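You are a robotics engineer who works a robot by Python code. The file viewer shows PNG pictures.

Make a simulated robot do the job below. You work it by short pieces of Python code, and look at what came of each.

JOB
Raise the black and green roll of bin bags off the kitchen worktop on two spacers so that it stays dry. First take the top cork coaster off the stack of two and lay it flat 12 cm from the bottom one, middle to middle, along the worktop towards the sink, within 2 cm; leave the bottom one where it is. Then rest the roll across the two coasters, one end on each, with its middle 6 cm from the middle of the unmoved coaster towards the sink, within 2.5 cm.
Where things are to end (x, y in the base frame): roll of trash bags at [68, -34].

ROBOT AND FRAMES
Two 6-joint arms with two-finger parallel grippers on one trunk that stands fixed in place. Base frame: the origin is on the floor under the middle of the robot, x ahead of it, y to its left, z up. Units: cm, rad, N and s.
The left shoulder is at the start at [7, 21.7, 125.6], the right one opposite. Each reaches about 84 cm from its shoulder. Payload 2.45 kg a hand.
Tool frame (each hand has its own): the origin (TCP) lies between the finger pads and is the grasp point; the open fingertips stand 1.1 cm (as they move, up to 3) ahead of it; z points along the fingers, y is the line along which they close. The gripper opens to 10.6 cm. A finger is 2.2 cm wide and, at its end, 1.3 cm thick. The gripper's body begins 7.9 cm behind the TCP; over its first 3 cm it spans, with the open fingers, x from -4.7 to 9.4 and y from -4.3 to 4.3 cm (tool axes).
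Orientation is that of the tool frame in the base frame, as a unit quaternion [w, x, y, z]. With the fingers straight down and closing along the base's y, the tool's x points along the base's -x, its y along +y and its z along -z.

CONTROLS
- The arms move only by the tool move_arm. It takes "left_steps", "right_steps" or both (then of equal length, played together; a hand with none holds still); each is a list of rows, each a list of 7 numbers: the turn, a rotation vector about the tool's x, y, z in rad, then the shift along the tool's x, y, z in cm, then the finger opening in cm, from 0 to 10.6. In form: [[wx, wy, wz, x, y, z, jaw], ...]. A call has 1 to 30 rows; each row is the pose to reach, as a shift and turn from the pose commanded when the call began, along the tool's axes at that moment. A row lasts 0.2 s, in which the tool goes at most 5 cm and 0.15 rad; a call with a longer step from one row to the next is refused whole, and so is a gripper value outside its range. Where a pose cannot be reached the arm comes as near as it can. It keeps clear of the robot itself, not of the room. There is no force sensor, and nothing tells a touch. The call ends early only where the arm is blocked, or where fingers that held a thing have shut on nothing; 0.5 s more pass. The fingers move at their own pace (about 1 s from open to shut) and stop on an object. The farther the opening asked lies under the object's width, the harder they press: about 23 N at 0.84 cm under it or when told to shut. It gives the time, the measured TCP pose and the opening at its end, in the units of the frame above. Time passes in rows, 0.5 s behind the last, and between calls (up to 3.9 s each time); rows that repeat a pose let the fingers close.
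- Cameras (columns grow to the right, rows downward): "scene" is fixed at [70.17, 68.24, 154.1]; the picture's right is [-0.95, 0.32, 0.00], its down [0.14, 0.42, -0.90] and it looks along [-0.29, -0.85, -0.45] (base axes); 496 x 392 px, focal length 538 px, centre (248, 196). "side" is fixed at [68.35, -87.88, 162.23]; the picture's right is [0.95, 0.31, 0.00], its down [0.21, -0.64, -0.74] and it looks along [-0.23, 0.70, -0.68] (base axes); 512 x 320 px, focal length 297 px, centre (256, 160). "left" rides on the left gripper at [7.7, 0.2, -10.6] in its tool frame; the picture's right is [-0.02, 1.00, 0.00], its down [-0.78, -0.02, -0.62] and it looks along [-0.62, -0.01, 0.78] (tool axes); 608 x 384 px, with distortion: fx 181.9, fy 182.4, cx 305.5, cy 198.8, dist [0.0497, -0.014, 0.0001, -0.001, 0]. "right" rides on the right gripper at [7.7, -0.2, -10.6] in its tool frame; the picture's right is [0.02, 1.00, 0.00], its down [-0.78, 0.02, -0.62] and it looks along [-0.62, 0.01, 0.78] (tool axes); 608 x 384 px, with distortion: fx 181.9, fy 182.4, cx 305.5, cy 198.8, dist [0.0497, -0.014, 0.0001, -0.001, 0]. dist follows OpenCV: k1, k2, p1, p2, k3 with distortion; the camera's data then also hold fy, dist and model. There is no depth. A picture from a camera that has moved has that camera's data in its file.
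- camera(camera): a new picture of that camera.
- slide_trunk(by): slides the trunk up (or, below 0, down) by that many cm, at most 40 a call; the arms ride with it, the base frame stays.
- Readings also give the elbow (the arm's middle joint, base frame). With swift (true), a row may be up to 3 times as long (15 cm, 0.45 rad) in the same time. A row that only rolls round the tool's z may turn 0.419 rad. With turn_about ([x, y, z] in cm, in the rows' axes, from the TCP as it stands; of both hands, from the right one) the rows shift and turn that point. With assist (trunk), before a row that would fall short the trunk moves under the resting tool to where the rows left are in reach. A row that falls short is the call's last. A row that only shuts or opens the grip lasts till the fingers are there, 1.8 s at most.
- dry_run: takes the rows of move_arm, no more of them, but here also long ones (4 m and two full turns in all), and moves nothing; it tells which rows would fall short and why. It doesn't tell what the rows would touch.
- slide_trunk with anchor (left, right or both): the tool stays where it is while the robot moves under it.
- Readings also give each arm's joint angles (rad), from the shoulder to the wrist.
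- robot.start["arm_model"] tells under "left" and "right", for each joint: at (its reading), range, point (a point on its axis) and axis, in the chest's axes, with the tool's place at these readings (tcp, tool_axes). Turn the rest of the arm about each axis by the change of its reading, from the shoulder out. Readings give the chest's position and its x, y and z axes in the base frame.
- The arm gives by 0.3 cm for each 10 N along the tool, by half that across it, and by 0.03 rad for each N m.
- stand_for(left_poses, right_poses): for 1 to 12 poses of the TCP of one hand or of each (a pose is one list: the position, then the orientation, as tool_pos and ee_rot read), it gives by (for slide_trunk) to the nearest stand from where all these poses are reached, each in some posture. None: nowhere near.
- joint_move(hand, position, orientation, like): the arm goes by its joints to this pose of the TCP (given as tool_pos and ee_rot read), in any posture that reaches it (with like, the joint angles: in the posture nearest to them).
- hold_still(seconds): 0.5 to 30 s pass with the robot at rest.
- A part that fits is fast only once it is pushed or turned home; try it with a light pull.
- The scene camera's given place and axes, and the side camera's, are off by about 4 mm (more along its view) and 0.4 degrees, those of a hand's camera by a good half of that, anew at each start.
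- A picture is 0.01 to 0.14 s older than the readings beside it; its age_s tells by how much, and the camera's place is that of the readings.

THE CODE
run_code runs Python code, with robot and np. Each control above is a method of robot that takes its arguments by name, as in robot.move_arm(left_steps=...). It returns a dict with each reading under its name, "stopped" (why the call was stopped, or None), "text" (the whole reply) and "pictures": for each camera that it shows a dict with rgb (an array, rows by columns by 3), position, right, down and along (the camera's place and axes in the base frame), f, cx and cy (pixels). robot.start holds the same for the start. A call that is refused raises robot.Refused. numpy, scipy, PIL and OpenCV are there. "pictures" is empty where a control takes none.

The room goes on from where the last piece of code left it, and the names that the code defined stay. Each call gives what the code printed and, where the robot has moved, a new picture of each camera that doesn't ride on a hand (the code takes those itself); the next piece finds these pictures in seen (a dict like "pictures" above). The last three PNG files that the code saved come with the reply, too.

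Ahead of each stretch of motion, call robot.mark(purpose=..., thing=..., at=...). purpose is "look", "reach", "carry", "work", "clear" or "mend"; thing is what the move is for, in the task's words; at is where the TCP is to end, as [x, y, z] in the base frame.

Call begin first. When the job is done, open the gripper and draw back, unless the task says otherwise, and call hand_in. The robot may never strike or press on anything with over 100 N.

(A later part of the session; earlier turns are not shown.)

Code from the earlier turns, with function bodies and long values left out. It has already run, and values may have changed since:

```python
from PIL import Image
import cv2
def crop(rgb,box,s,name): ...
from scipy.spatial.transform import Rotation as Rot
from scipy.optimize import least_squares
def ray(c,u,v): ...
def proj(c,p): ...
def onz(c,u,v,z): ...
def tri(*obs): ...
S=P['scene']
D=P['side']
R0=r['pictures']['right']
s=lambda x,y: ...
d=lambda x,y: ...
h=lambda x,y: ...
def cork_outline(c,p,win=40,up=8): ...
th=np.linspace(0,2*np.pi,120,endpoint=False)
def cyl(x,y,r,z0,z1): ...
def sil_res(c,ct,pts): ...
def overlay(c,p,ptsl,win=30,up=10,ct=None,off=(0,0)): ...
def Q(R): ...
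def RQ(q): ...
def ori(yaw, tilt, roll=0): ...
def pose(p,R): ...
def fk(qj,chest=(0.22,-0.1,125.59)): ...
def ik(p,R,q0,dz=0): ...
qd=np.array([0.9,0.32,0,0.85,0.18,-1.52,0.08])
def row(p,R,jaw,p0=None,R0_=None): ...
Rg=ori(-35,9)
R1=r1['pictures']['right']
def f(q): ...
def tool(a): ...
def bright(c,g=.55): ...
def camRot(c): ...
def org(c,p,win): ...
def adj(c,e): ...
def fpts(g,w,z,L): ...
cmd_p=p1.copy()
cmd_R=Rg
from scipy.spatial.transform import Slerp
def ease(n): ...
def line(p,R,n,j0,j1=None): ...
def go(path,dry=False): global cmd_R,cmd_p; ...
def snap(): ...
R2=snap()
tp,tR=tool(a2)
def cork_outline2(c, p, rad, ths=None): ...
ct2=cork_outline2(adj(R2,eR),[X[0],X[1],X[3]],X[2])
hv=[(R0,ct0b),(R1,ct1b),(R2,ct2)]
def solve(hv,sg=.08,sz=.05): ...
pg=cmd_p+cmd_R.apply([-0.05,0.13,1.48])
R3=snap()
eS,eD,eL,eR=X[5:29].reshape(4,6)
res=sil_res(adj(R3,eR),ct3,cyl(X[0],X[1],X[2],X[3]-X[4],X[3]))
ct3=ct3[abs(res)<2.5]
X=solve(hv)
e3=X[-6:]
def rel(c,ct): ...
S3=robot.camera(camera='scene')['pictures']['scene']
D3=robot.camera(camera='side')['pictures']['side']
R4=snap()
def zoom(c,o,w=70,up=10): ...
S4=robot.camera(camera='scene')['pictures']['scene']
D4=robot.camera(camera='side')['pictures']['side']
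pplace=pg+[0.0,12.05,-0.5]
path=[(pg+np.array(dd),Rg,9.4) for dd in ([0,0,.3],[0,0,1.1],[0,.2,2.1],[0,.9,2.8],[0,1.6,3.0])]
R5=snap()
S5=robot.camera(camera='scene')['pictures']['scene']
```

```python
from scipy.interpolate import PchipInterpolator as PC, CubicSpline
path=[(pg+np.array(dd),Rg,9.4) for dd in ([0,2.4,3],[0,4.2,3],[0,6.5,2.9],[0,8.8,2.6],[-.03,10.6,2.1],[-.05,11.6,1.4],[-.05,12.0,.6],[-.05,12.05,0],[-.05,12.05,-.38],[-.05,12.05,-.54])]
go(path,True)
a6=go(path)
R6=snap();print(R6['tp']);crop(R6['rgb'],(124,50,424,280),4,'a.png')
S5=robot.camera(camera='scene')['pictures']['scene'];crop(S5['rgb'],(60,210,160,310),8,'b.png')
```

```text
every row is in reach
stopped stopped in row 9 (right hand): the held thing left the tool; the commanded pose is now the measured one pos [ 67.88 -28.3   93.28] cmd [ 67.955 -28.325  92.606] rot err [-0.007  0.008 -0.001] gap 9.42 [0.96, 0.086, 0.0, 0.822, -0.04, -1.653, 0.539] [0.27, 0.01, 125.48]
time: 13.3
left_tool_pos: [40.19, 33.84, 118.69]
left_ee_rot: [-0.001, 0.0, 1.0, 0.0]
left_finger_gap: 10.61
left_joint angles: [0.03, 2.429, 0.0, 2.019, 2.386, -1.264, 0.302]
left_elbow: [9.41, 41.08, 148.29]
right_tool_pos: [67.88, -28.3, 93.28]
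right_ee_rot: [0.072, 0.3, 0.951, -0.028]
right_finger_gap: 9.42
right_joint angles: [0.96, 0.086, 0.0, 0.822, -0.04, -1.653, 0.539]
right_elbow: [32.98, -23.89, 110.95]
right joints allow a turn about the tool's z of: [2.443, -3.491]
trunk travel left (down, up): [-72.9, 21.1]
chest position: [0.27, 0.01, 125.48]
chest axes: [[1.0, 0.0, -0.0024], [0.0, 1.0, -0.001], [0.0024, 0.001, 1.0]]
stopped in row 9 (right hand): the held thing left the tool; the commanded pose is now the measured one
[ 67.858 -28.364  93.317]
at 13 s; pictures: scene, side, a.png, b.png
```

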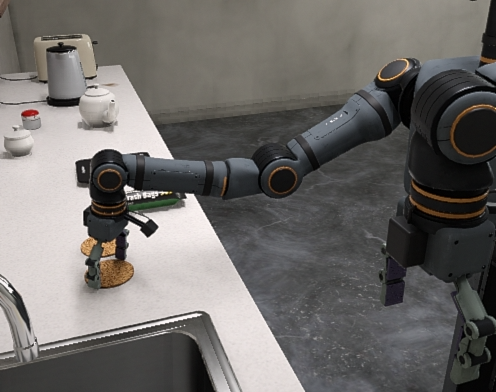

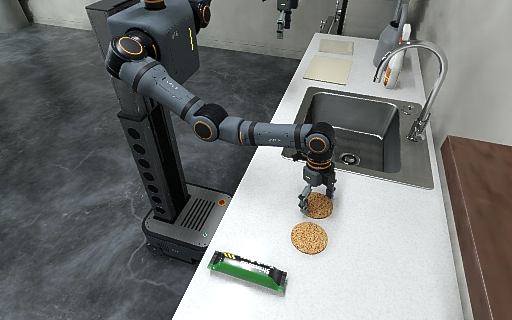

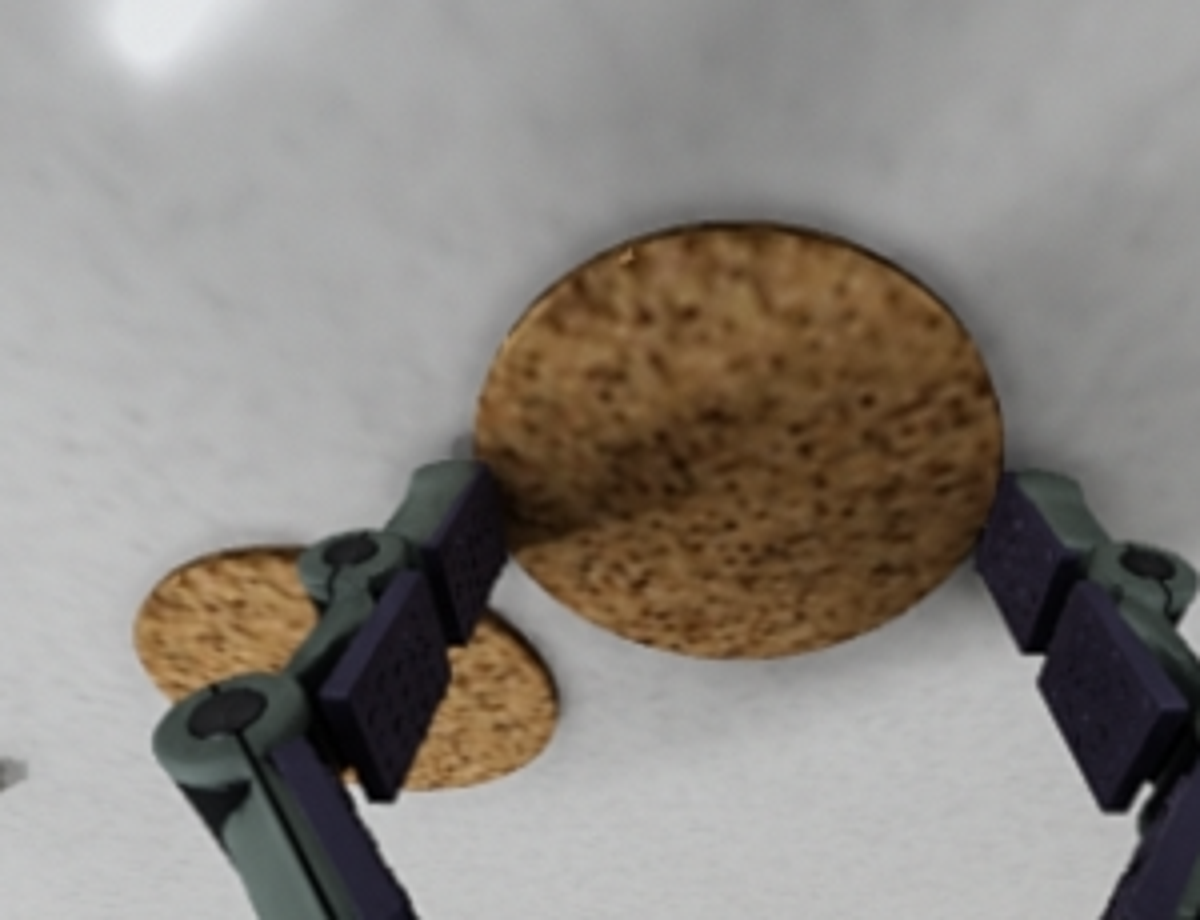

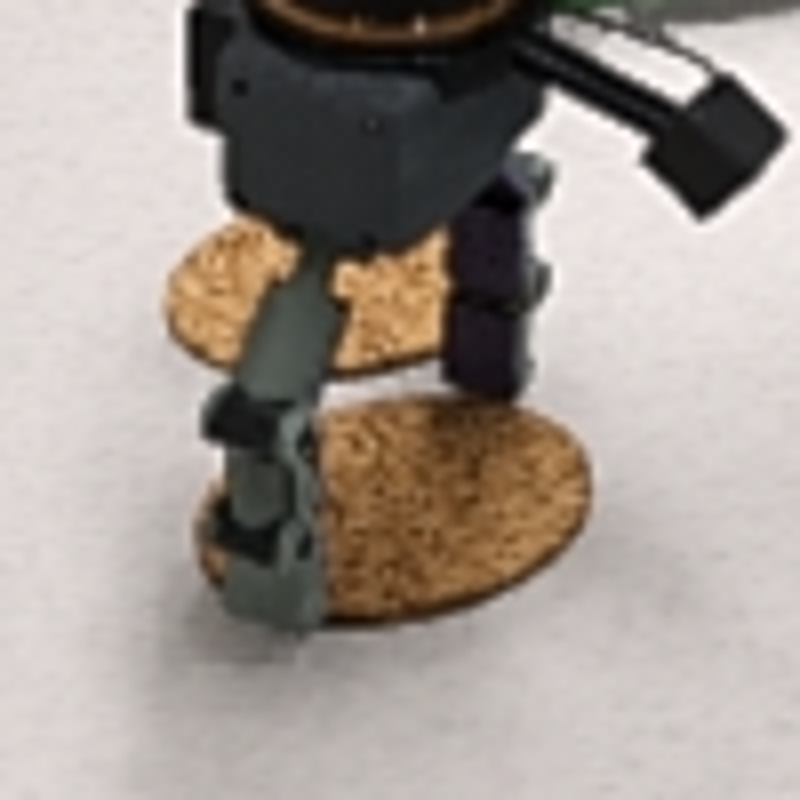

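```python
cmd_p,cmd_R=tool(a6)
eS,eD,eL,eR=X[5:29].reshape(4,6)
def fitdisc(c,p0,z=91.5):
    p=np.array(p0,float)
    for _ in range(2):
        ct=cork_outline2(c,[p[0],p[1],z+.2],X[2])
        o=least_squares(lambda q:sil_res(c,ct,cyl(q[0],q[1],X[2],z-.5,z)),p,loss='cauchy',f_scale=.5);p=o.x
    return p,np.median(abs(o.fun))
D6=robot.camera(camera='side')['pictures']['side']
for c in (adj(R6,eR),adj(S5,eS),adj(D6,eD)): print(fitdisc(c,[68,-28.3]),fitdisc(c,[68,-40.3]))
Sa,Da,R0a,R1a=adj(S,eS),adj(D,eD),adj(R0,eR),adj(R1,eR)
s=lambda x,y:(Sa,60+x/7-.5,140+y/7-.5)
d=lambda x,y:(Da,195+x/7-.5,205+y/7-.5)
h=lambda x,y:(R0a,240+x/8-.5,120+y/8-.5)
h1=lambda x,y:(R1a,x/2-.5,y/2-.5)
print('roll near -y',tri(s(862,352),d(85,437),h(130,138),h1(14,108)))
print('roll near +y',tri(s(888,408),d(143,318),h(312,142),h1(48,19)))
print('roll far -y',tri(s(345,428),d(612,610),h(208,660),h1(404,370)))
print('roll far +y',tri(s(358,488),d(648,468),h(349,656)))
def rollpts(xc,yc,zc,a,b,L,n=2.):
    t=th[::3];cs=np.sign(np.cos(t))*abs(np.cos(t))**(2/n);sn=np.sign(np.sin(t))*abs(np.sin(t))**(2/n)
    return np.concatenate([np.stack([0*t+x,yc+a*cs,zc+b*sn],1) for x in np.linspace(xc-L/2,xc+L/2,3)])
RP=rollpts(55.2,-55.4,93.3,2.3,2.3,12)
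Image.fromarray(np.hstack([overlay(Sa,[55,-55,93],[RP],win=45,up=8),overlay(Da,[55,-55,93],[RP],win=45,up=8)])).save('a.png')
Image.fromarray(overlay(bright(R1a,.7),[55,-55,93],[RP],win=120,up=5)).save('b.png')
```

```text
(array([ 67.795, -28.56 ]), np.float64(0.861921563284568)) (array([ 67.92 , -40.225]), np.float64(0.7962148356084242))
(array([ 67.875, -28.436]), np.float64(0.22785666340885768)) (array([ 67.883, -40.209]), np.float64(1.7269212950266848))
(array([ 67.812, -28.637]), np.float64(0.24872855893809742)) (array([ 67.953, -40.403]), np.float64(0.12778004368800566))
roll near -y (array([ 45.88, -57.99,  93.37]), [0.05, 0.07, 0.04, 0.11])
roll near +y (array([ 45.92, -52.98,  93.27]), [0.13, 0.11, 0.05, 0.15])
roll far -y (array([ 64.79, -58.  ,  93.29]), [0.04, 0.05, 0.13, 0.12])
roll far +y (array([ 64.75, -52.91,  93.31]), [0.07, 0.06, 0.11])
at 13 s; pictures: a.png, b.png
```

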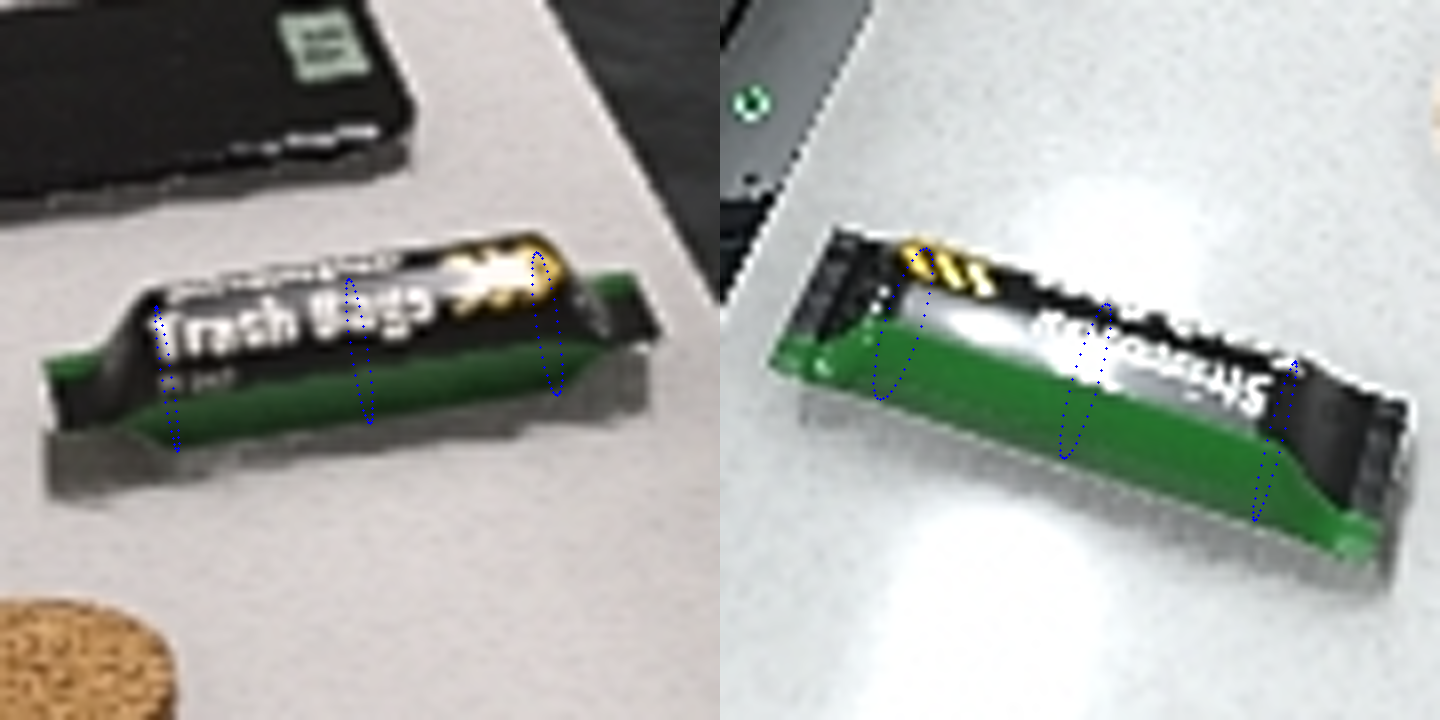

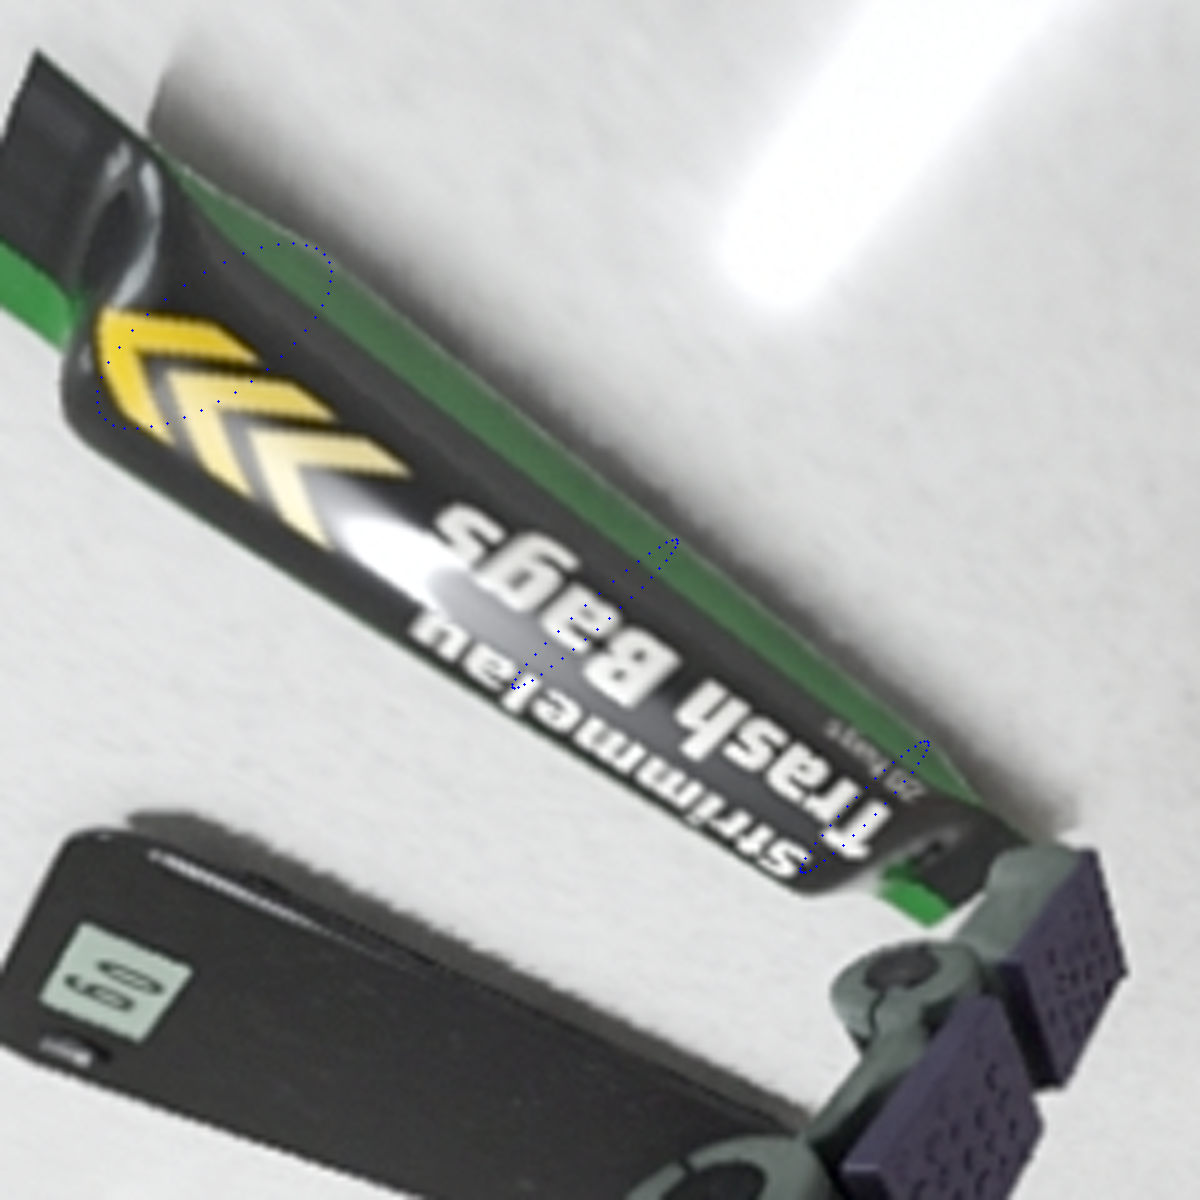

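```python
Rpl=Rot.from_euler('y',-4,degrees=True)*ori(90,0)
Rpk=Rot.from_euler('z',-90,degrees=True)*Rpl
rc=np.array([55.33,-55.47,93.4])
ppk=rc-Rpk.apply([0,0,1.4]);print(ppk)
from scipy.special import comb
def bez(cp,R,n,jaw,r0=.1,r1=.8):
    cp=np.array(cp,float);k=len(cp)-1;u=np.linspace(0,1,400)
    B=sum(comb(k,i)*(u**i*(1-u)**(k-i))[:,None]*cp[i] for i in range(k+1))
    sl_=np.r_[0,np.cumsum(np.linalg.norm(np.diff(B,axis=0),axis=1))];sl_/=sl_[-1]
    sl=Slerp([0,1],Rot.concatenate([cmd_R,R]));out=[]
    for i,t in enumerate(ease(n)):
        w=np.clip(((i+1)/n-r0)/(r1-r0),0,1);w=w*w*(3-2*w)
        out.append((np.array([np.interp(t,sl_,B[:,j]) for j in range(3)]),sl(w),jaw))
    return out
up=np.array([0,0,1.]);bk=-Rpk.apply([0,0,1])
path=bez([cmd_p,cmd_p+6*up,cmd_p+9*up,ppk+11*bk,ppk+9*bk,ppk+5*bk,ppk],Rpk,18,9.4)
for w in path: print(w[0].round(1),ik(w[0],w[1],qd)[:2])
dr=go(path,True)
if 'every row' in dr['text']:
    robot.mark(purpose='reach',thing='roll of bin bags',at=[float(x) for x in ppk])
    a7=go(path)
    R7=snap();print(R7['tp'])
    Image.fromarray(overlay(adj(R7,eR),rc,[rollpts(*rc,2.45,2.4,12)],win=170,up=3)).save('a.png')
```

```text
[ 55.33  -55.372  94.797]
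[ 67.9 -28.3  93.6] (array([ 0.972,  0.083,  0.   ,  0.799, -0.042, -1.648,  0.54 ]), 0.0)
[ 67.9 -28.3  94.6] (array([ 0.979,  0.084,  0.   ,  0.818, -0.041, -1.674,  0.537]), 0.0)
[ 67.7 -28.6  96.2] (array([ 0.99 ,  0.091,  0.   ,  0.847, -0.036, -1.716,  0.515]), 0.0)
[ 67.3 -29.6  97.9] (array([ 0.995,  0.113,  0.   ,  0.891, -0.02 , -1.771,  0.465]), 0.0)
[ 66.4 -31.4  99.4] (array([ 0.99 ,  0.154,  0.   ,  0.943,  0.011, -1.827,  0.392]), 0.0)
[ 65.3 -33.7 100.5] (array([ 0.98 ,  0.207,  0.   ,  0.99 ,  0.051, -1.878,  0.304]), 0.0)
[ 64.  -36.4 101.4] (array([ 0.97 ,  0.268,  0.   ,  1.026,  0.096, -1.92 ,  0.206]), 0.0)
[ 62.7 -39.2 102.1] (array([ 0.961,  0.335,  0.   ,  1.049,  0.145, -1.953,  0.102]), 0.0)
[ 61.3 -42.2 102.6] (array([ 0.953,  0.404,  0.   ,  1.058,  0.193, -1.974, -0.004]), 0.0)
[ 59.9 -45.2 102.9] (array([ 0.946,  0.472,  0.   ,  1.054,  0.238, -1.984, -0.11 ]), 0.0)
[ 58.5 -48.1 102.9] (array([ 0.939,  0.536,  0.   ,  1.038,  0.277, -1.982, -0.211]), 0.0)
[ 57.2 -50.8 102.6] (array([ 0.929,  0.593,  0.   ,  1.011,  0.31 , -1.966, -0.301]), 0.0)
[ 56.1 -53.2 101.6] (array([ 0.913,  0.639,  0.   ,  0.976,  0.337, -1.933, -0.374]), 0.0)
[ 55.5 -54.7  99.7] (array([ 0.888,  0.661,  0.   ,  0.939,  0.356, -1.883, -0.414]), 0.0)
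[ 55.3 -55.1  97.7] (array([ 0.862,  0.663,  0.   ,  0.911,  0.364, -1.835, -0.423]), 0.0)
[ 55.3 -55.3  96.2] (array([ 0.846,  0.658,  0.   ,  0.887,  0.366, -1.796, -0.426]), 0.0)
[ 55.3 -55.3  95.2] (array([ 0.838,  0.654,  0.   ,  0.87 ,  0.365, -1.771, -0.428]), 0.0)
[ 55.3 -55.4  94.8] (array([ 0.835,  0.652,  0.   ,  0.863,  0.365, -1.763, -0.429]), 0.0)
every row is in reach
stopped None pos [ 55.51 -55.56  94.59] cmd [ 55.33  -55.372  94.797] rot err [ 0.004 -0.004  0.   ] gap 9.29 [0.829, 0.661, 0.0, 0.873, 0.382, -1.763, -0.429] [0.33, -0.13, 125.65]
[ 55.413 -55.499  94.493]
at 18 s; pictures: scene, side, a.png
```

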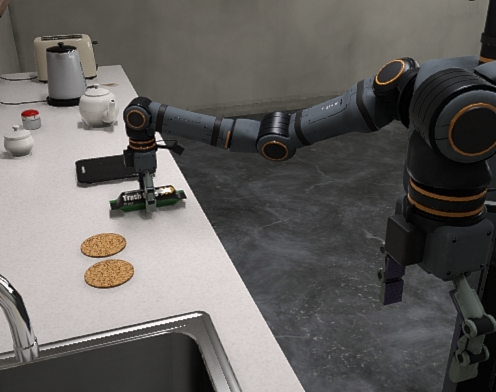

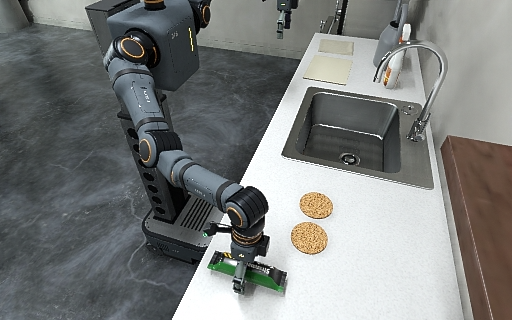

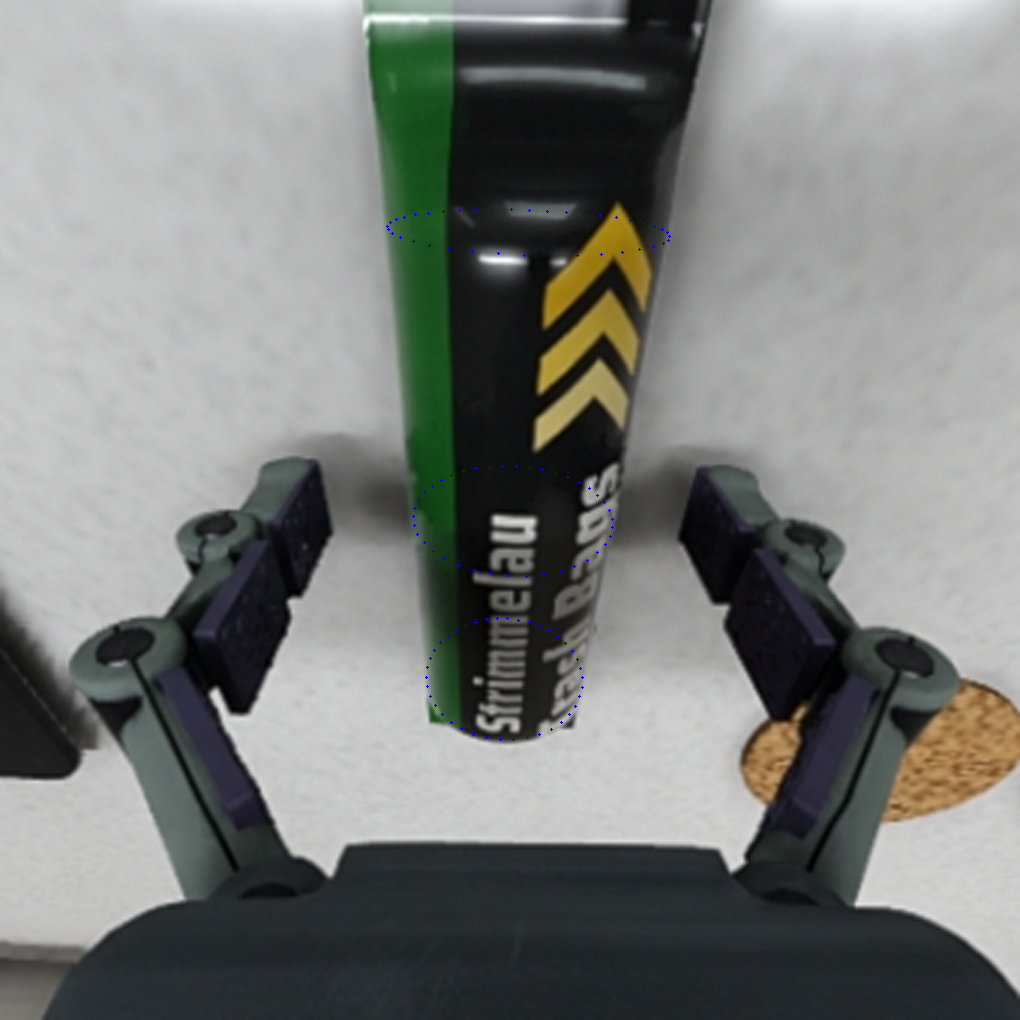

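```python
a8=go([(cmd_p,cmd_R,4.0)])
R8=snap();print(R8['tp'])
Image.fromarray(overlay(adj(R8,eR),rc,[rollpts(*rc,2.45,2.4,12)],win=170,up=3)).save('a.png')
tp8=(tool(a8)[0]+R8['tp'])/2
off=Rpk.inv().apply(rc-tp8);off[1]=0;print(off)
goal=np.array([67.9,-34.43,93.9])
ppl=goal-Rpl.apply(off);print(ppl)
pe=ppl+0.0*up
path=bez([cmd_p,cmd_p+5*up,cmd_p+6*up,pe+6*up,pe+6*up,pe+4*up,pe],Rpl,23,4.0,r0=.08,r1=.85)
for w in path: print(w[0].round(1),ik(w[0],w[1],qd)[:2])
dr=go(path,True)
```

```text
stopped None pos [ 55.53 -55.56  94.54] cmd [ 55.33  -55.372  94.797] rot err [ 0.008 -0.002  0.002] gap 4.92 [0.834, 0.658, 0.0, 0.864, 0.377, -1.763, -0.433] [0.32, -0.13, 125.65]
[ 55.441 -55.53   94.601]
[0.156 0.    1.163]
[ 67.819 -34.274  95.06 ]
[ 55.3 -55.4  95. ] (array([ 0.837,  0.653,  0.   ,  0.866,  0.365, -1.767, -0.429]), 0.0)
[ 55.3 -55.4  95.5] (array([ 0.841,  0.655,  0.   ,  0.873,  0.365, -1.778, -0.429]), 0.0)
[ 55.4 -55.3  96.2] (array([ 0.848,  0.658,  0.   ,  0.886,  0.366, -1.796, -0.446]), 0.0)
[ 55.5 -55.   97.2] (array([ 0.858,  0.658,  0.   ,  0.904,  0.364, -1.819, -0.486]), 0.0)
[ 56.  -54.3  98.2] (array([ 0.87 ,  0.648,  0.   ,  0.924,  0.357, -1.842, -0.541]), 0.0)
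[ 56.6 -53.2  98.9] (array([ 0.883,  0.627,  0.   ,  0.941,  0.344, -1.86 , -0.612]), 0.0)
[ 57.4 -51.9  99.4] (array([ 0.895,  0.6  ,  0.   ,  0.954,  0.328, -1.873, -0.695]), 0.0)
[ 58.3 -50.4  99.8] (array([ 0.909,  0.569,  0.   ,  0.962,  0.309, -1.882, -0.791]), 0.0)
[ 59.3 -48.7 100. ] (array([ 0.924,  0.534,  0.   ,  0.964,  0.288, -1.886, -0.895]), 0.0)
[ 60.2 -47.1 100.2] (array([ 0.942,  0.497,  0.   ,  0.958,  0.266, -1.887, -1.006]), 0.0)
[ 61.3 -45.3 100.4] (array([ 0.962,  0.459,  0.   ,  0.946,  0.243, -1.883, -1.119]), 0.0)
[ 62.3 -43.6 100.5] (array([ 0.984,  0.42 ,  0.   ,  0.925,  0.22 , -1.876, -1.232]), 0.0)
[ 63.3 -41.9 100.5] (array([ 1.009,  0.381,  0.   ,  0.895,  0.197, -1.863, -1.342]), 0.0)
[ 64.3 -40.2 100.5] (array([ 1.035,  0.344,  0.   ,  0.858,  0.174, -1.846, -1.444]), 0.0)
[ 65.3 -38.5 100.4] (array([ 1.064,  0.309,  0.   ,  0.812,  0.154, -1.824, -1.536]), 0.0)
[ 66.2 -37.  100.1] (array([ 1.093,  0.276,  0.   ,  0.758,  0.135, -1.797, -1.614]), 0.0)
[ 67.  -35.7  99.7] (array([ 1.121,  0.248,  0.   ,  0.698,  0.118, -1.762, -1.676]), 0.0)
[ 67.6 -34.7  98.8] (array([ 1.14 ,  0.227,  0.   ,  0.639,  0.107, -1.721, -1.721]), 0.0)
[ 67.8 -34.3  97.6] (array([ 1.14 ,  0.219,  0.   ,  0.602,  0.105, -1.684, -1.748]), 0.0)
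[ 67.8 -34.3  96.5] (array([ 1.135,  0.217,  0.   ,  0.579,  0.105, -1.656, -1.753]), 0.0)
[ 67.8 -34.3  95.7] (array([ 1.132,  0.216,  0.   ,  0.561,  0.105, -1.635, -1.754]), 0.0)
[ 67.8 -34.3  95.2] (array([ 1.13 ,  0.215,  0.   ,  0.549,  0.105, -1.621, -1.754]), 0.0)
[ 67.8 -34.3  95.1] (array([ 1.13 ,  0.215,  0.   ,  0.545,  0.105, -1.616, -1.754]), 0.0)
every row is in reach
at 19 s; pictures: scene, side, a.png
```

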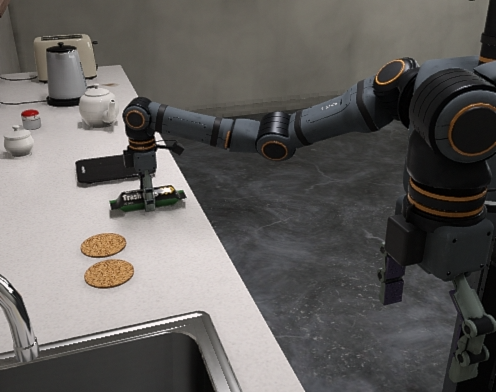

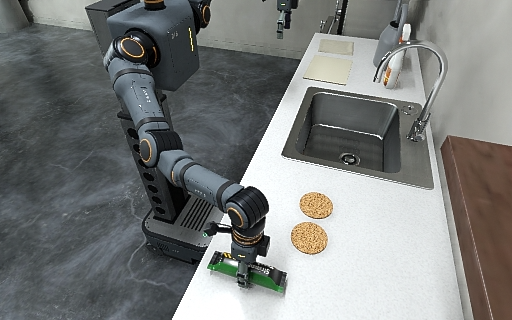

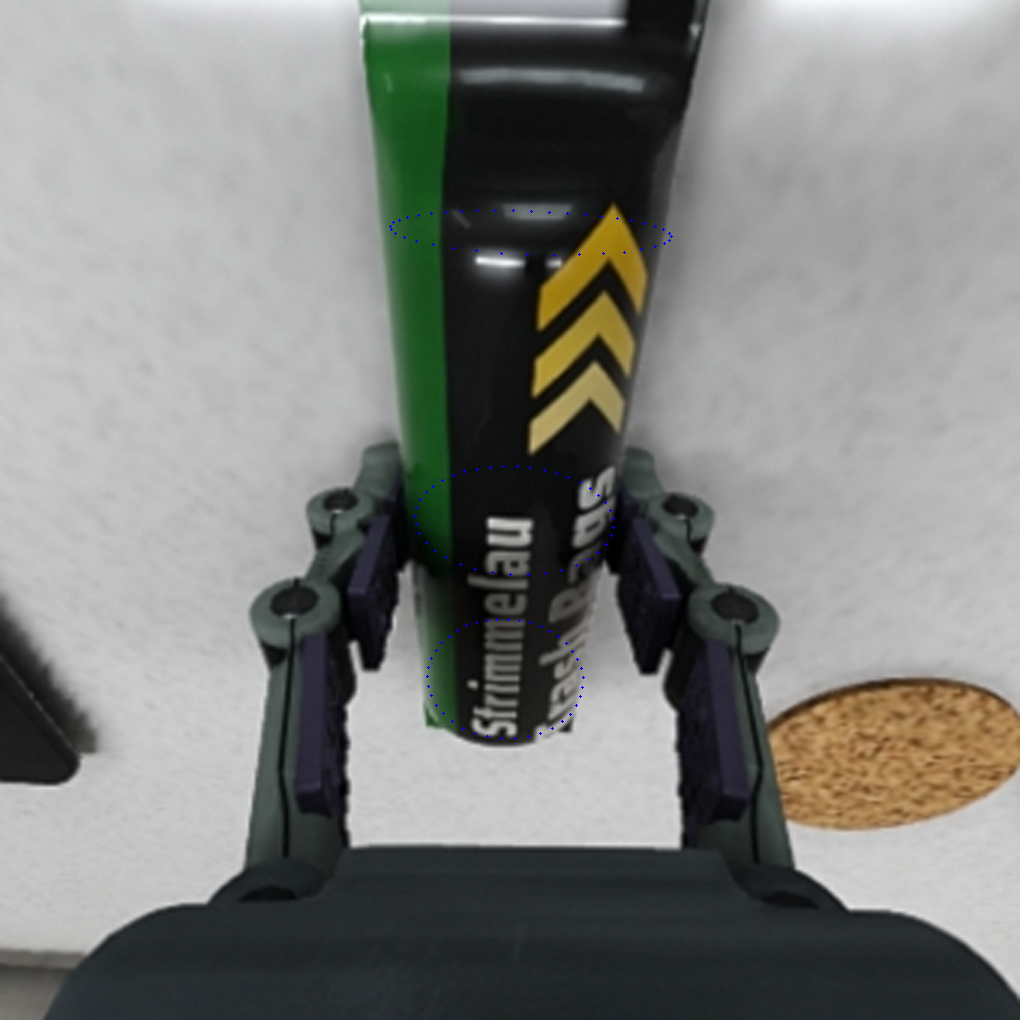

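```python
robot.mark(purpose='carry',thing='roll of bin bags',at=[float(x) for x in ppl])
a9=go(path)
R9=snap();print(R9['tp'])
RPg=Rot.from_euler('z',90,degrees=True).apply(rollpts(0,0,0,2.45,2.4,12))+goal
Image.fromarray(overlay(adj(R9,eR),goal,[RPg],win=170,up=3)).save('a.png')
S9=adj(robot.camera(camera='scene')['pictures']['scene'],eS);D9=adj(robot.camera(camera='side')['pictures']['side'],eD)
corn=goal+np.array([[x,y,-.09] for x in (-2.52,2.52) for y in (-9.44,9.44)])
edge=np.concatenate([np.linspace(corn[0],corn[2],15),np.linspace(corn[1],corn[3],15)])
Image.fromarray(np.hstack([overlay(S9,goal,[edge],win=45,up=8),overlay(D9,goal,[edge],win=45,up=8)])).save('b.png')
```

```text
stopped None pos [ 68.14 -34.29  95.16] cmd [ 67.819 -34.274  95.06 ] rot err [ 0.    -0.009 -0.004] gap 4.92 [1.108, 0.222, 0.0, 0.597, 0.117, -1.635, -1.749] [0.37, 0.04, 125.59]
[ 68.006 -34.388  95.188]
at 24 s; pictures: scene, side, a.png, b.png
```

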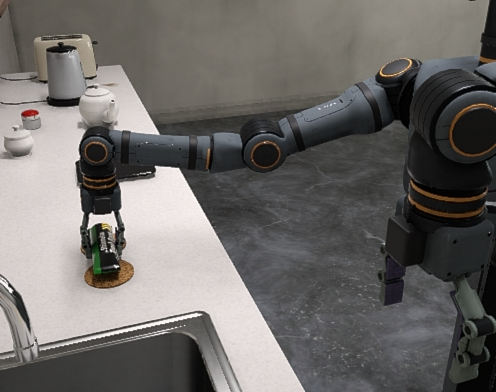

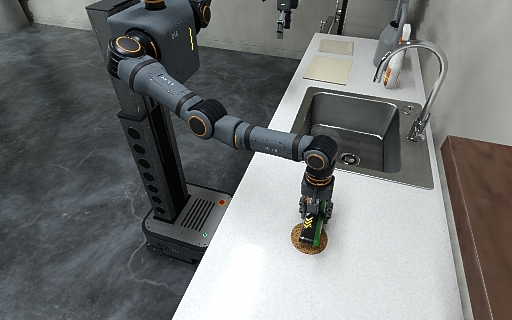

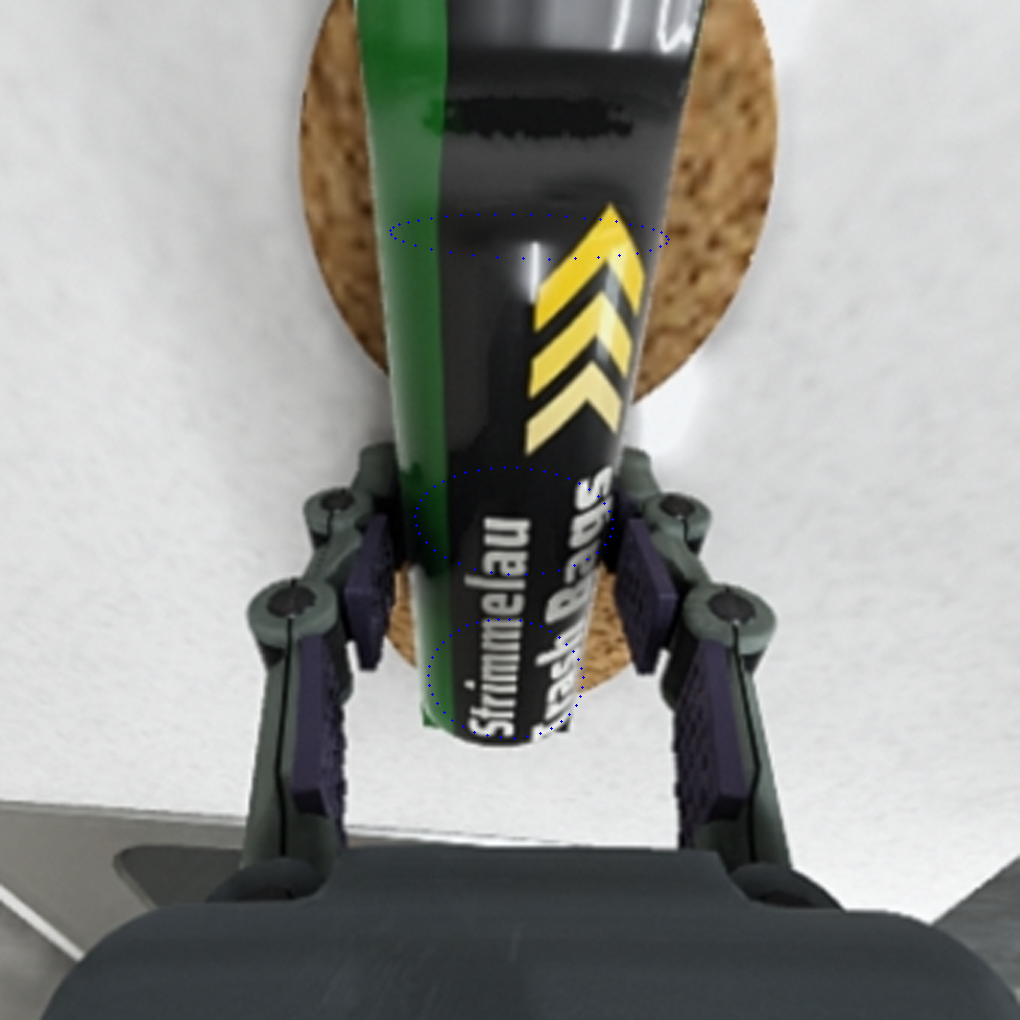

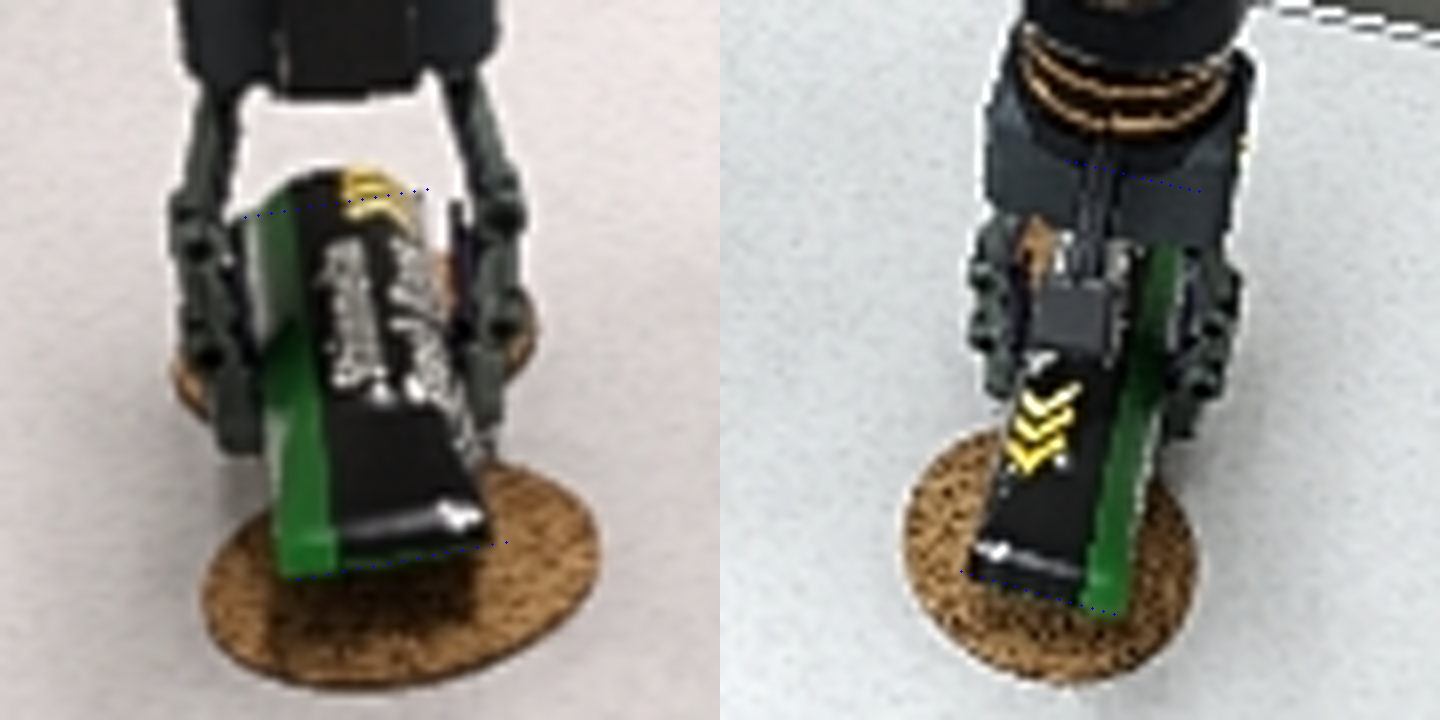

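```python
pp=cmd_p+[-.1,0,-.17]
robot.mark(purpose='clear',thing='roll of bin bags',at=[float(x) for x in pp])
a10=go([(pp,Rpl,4.0),(pp,Rpl,5.3),(pp,Rpl,8.0)])
R10=snap()
Image.fromarray(overlay(adj(R10,eR),goal,[RPg],win=170,up=3)).save('a.png')
S9=adj(robot.camera(camera='scene')['pictures']['scene'],eS);D9=adj(robot.camera(camera='side')['pictures']['side'],eD)
Image.fromarray(np.hstack([overlay(S9,goal,[edge],win=45,up=8),overlay(D9,goal,[edge],win=45,up=8)])).save('b.png')
bk=-Rpl.apply([0,0,1])
pend=np.array([62,-34.5,109.]);Rend=Rot.from_euler('y',-18,degrees=True)*ori(90,0)
path=bez([cmd_p,cmd_p+6*bk,cmd_p+10*bk,pend],Rend,10,8.0,r0=.3,r1=1)
path=[(w[0],w[1],min(10.6,8+.65*(i+1))) for i,w in enumerate(path)]
for w in path: print(w[0].round(1),ik(w[0],w[1],qd)[:2])
dr=go(path,True)
```

```text
stopped None pos [ 67.95 -34.28  94.9 ] cmd [ 67.719 -34.274  94.89 ] rot err [-0.    -0.004  0.004] gap 8.03 [1.101, 0.222, 0.0, 0.604, 0.117, -1.637, -1.754] [0.39, 0.01, 125.58]
[ 67.7 -34.3  95.3] (array([ 1.118,  0.217,  0.   ,  0.574,  0.108, -1.634, -1.753]), 0.0)
[ 67.6 -34.3  96.5] (array([ 1.117,  0.219,  0.   ,  0.613,  0.11 , -1.672, -1.75 ]), 0.0)
[ 67.4 -34.3  98.3] (array([ 1.119,  0.222,  0.   ,  0.663,  0.111, -1.724, -1.747]), 0.0)
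[ 67.1 -34.3 100.4] (array([ 1.104,  0.23 ,  0.   ,  0.756,  0.122, -1.789, -1.741]), 0.0)
[ 66.6 -34.3 102.7] (array([ 1.064,  0.244,  0.   ,  0.898,  0.148, -1.857, -1.728]), 0.0)
[ 65.6 -34.3 104.8] (array([ 1.011,  0.266,  0.   ,  1.06 ,  0.187, -1.919, -1.708]), 0.0)
[ 64.4 -34.4 106.6] (array([ 0.954,  0.294,  0.   ,  1.215,  0.235, -1.965, -1.68 ]), 0.0)
[ 63.2 -34.4 107.9] (array([ 0.904,  0.325,  0.   ,  1.344,  0.285, -1.994, -1.649]), 0.0)
[ 62.3 -34.5 108.7] (array([ 0.868,  0.351,  0.   ,  1.43 ,  0.325, -2.007, -1.624]), 0.0)
[ 62.  -34.5 109. ] (array([ 0.853,  0.362,  0.   ,  1.461,  0.342, -2.007, -1.613]), 0.07)
every row is in reach
at 26 s; pictures: scene, side, a.png, b.png
```

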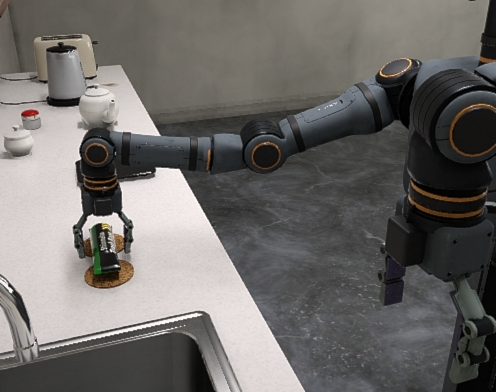

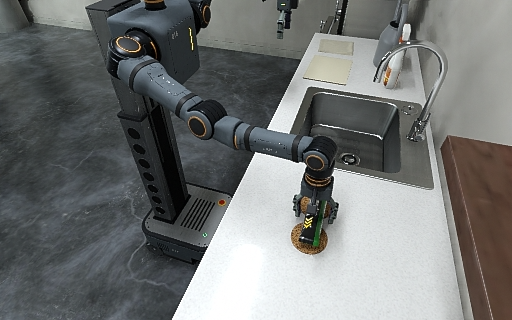

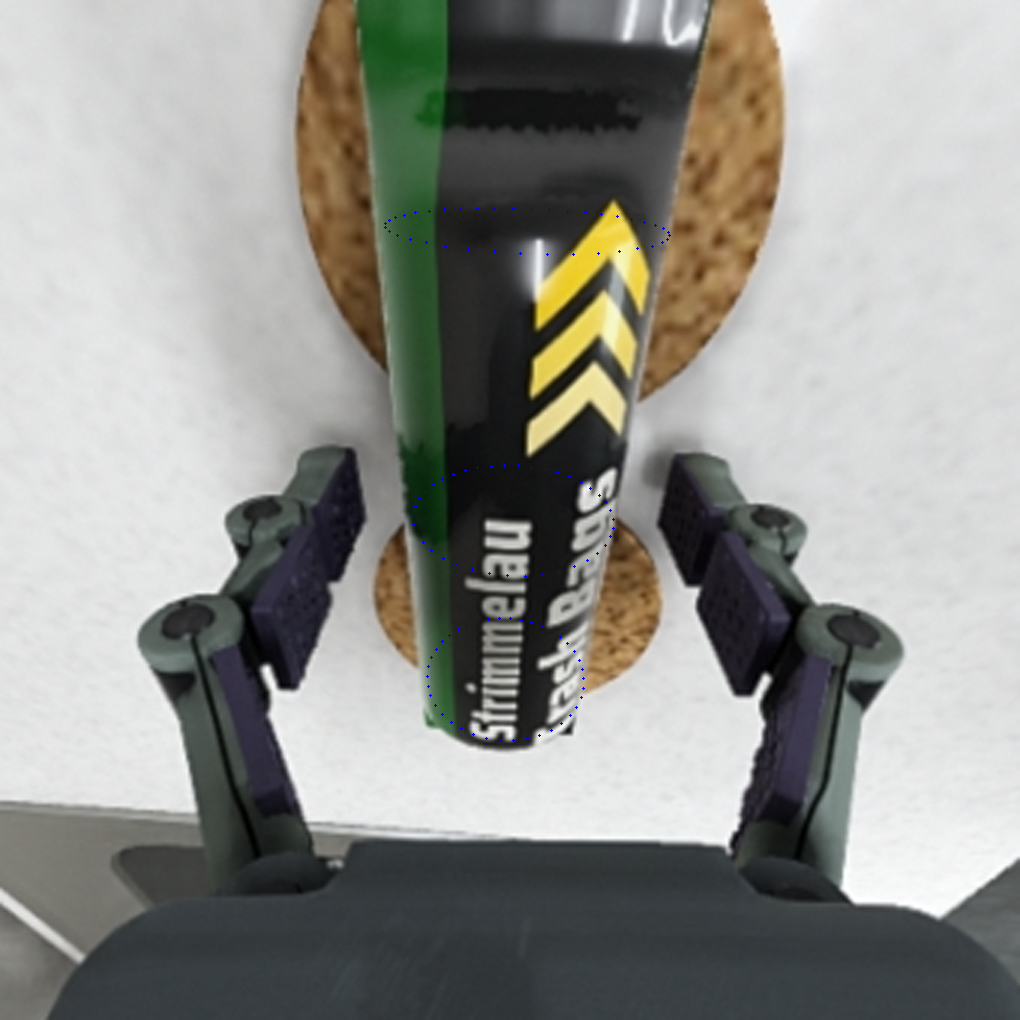

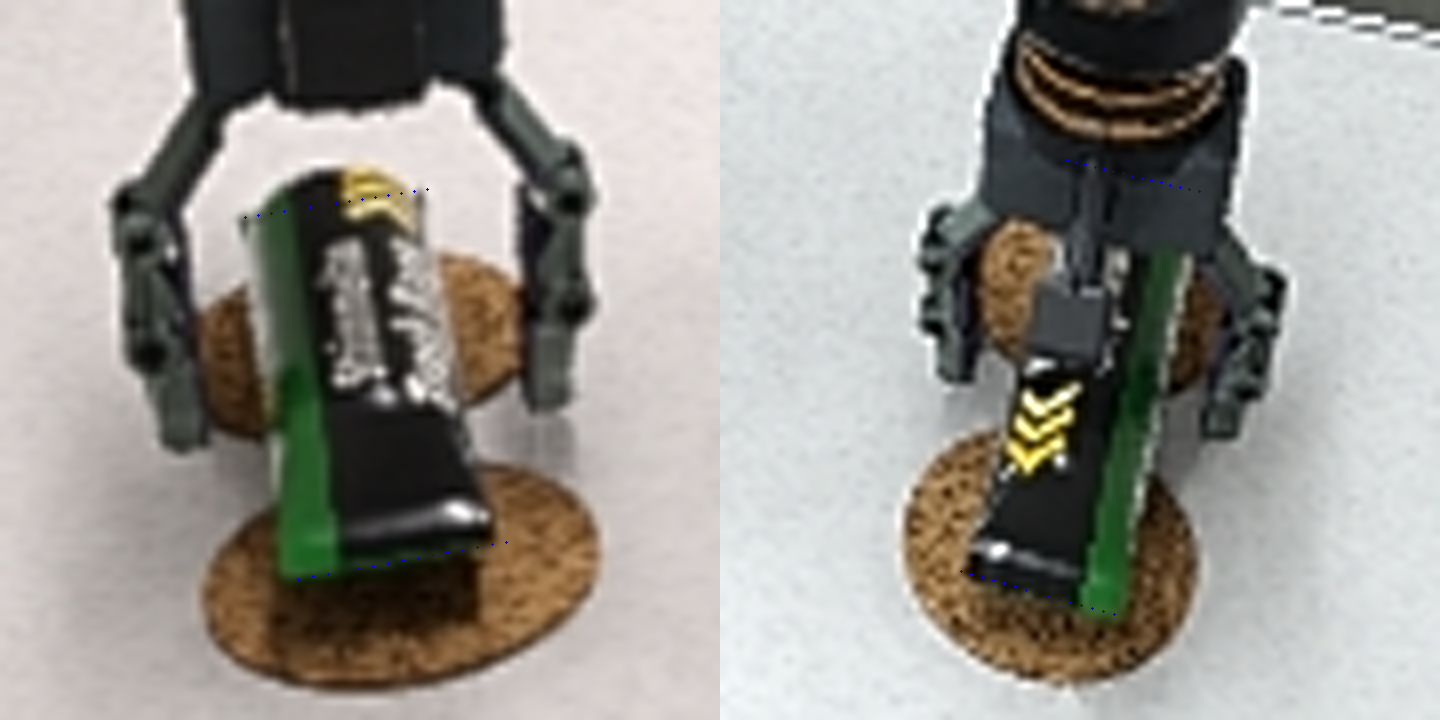

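```python
Rend=Rot.from_euler('y',-21,degrees=True)*ori(90,0)
path=bez([cmd_p,cmd_p+6*bk,cmd_p+10*bk,pend],Rend,10,8.0,r0=.3,r1=1)
path=[(w[0],w[1],min(10.6,8+.65*(i+1))) for i,w in enumerate(path)]
robot.mark(purpose='clear',thing='roll of bin bags',at=[float(x) for x in pend])
a11=go(path)
R11=adj(snap(),eR)
S9=adj(robot.camera(camera='scene')['pictures']['scene'],eS);D9=adj(robot.camera(camera='side')['pictures']['side'],eD)
rings=[cyl(67.95,-40.35,4.97,91.5,91.5)[::2],cyl(67.95,-28.35,4.97,91.5,91.5)[::2]]
Image.fromarray(np.hstack([overlay(S9,goal,[edge]+rings,win=45,up=8),overlay(D9,goal,[edge]+rings,win=45,up=8)])).save('b.png')
Image.fromarray(overlay(R11,goal,[edge]+rings,win=110,up=4)).save('a.png')
```

```text
stopped None pos [ 62.17 -34.79 108.99] cmd [ 62.  -34.5 109. ] rot err [ 0.004 -0.005  0.001] gap 10.58 [0.81, 0.4, 0.0, 1.532, 0.398, -1.97, -1.585] [0.35, -0.01, 125.58]
at 29 s; pictures: scene, side, b.png, a.png
```

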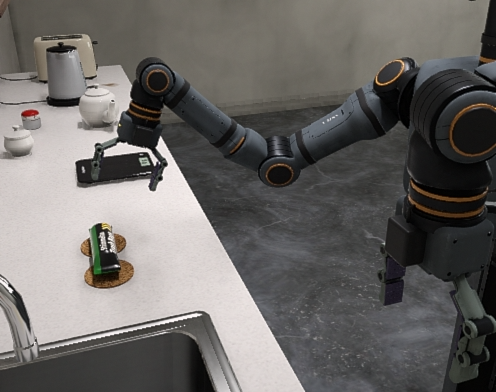

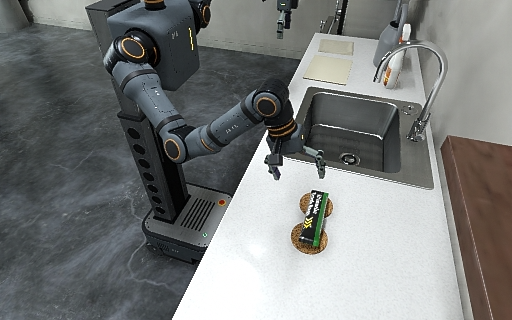

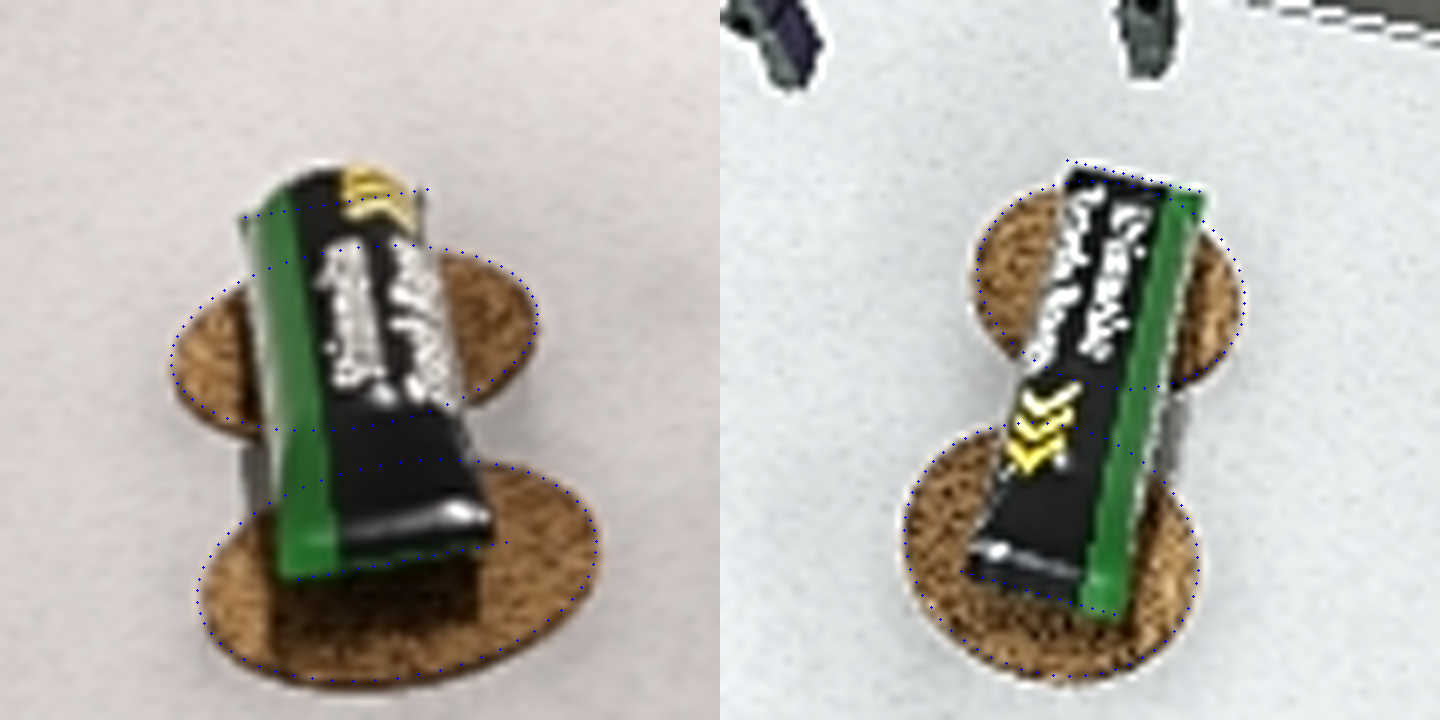

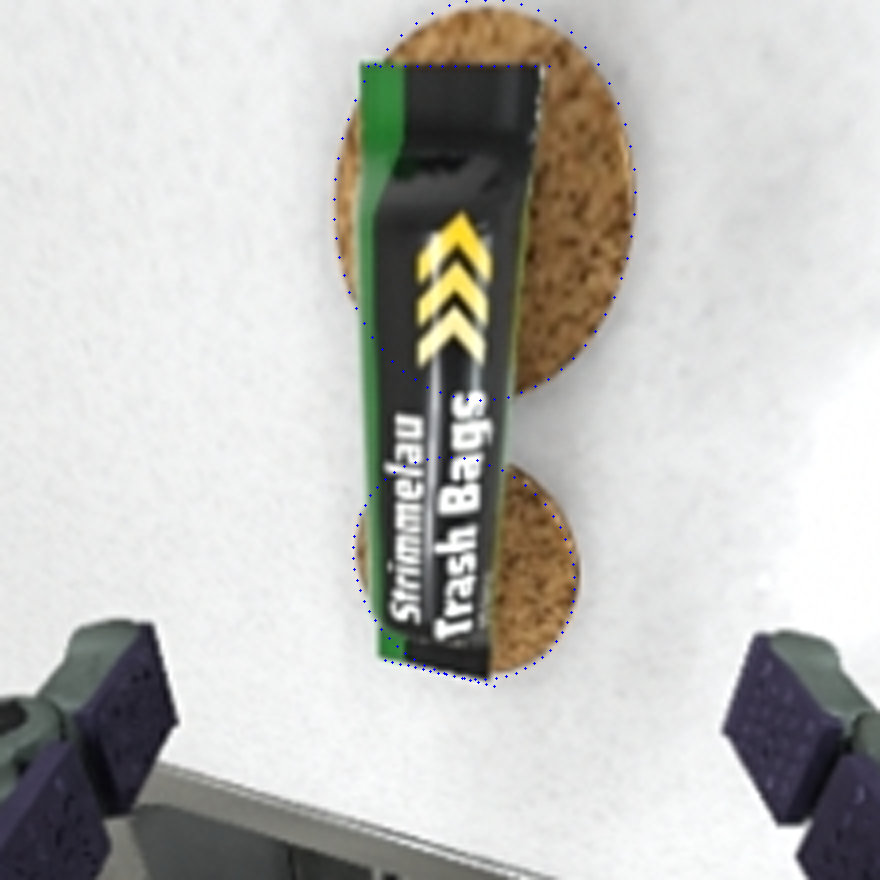

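Request:
hand_in()

```text
Handed in.
```

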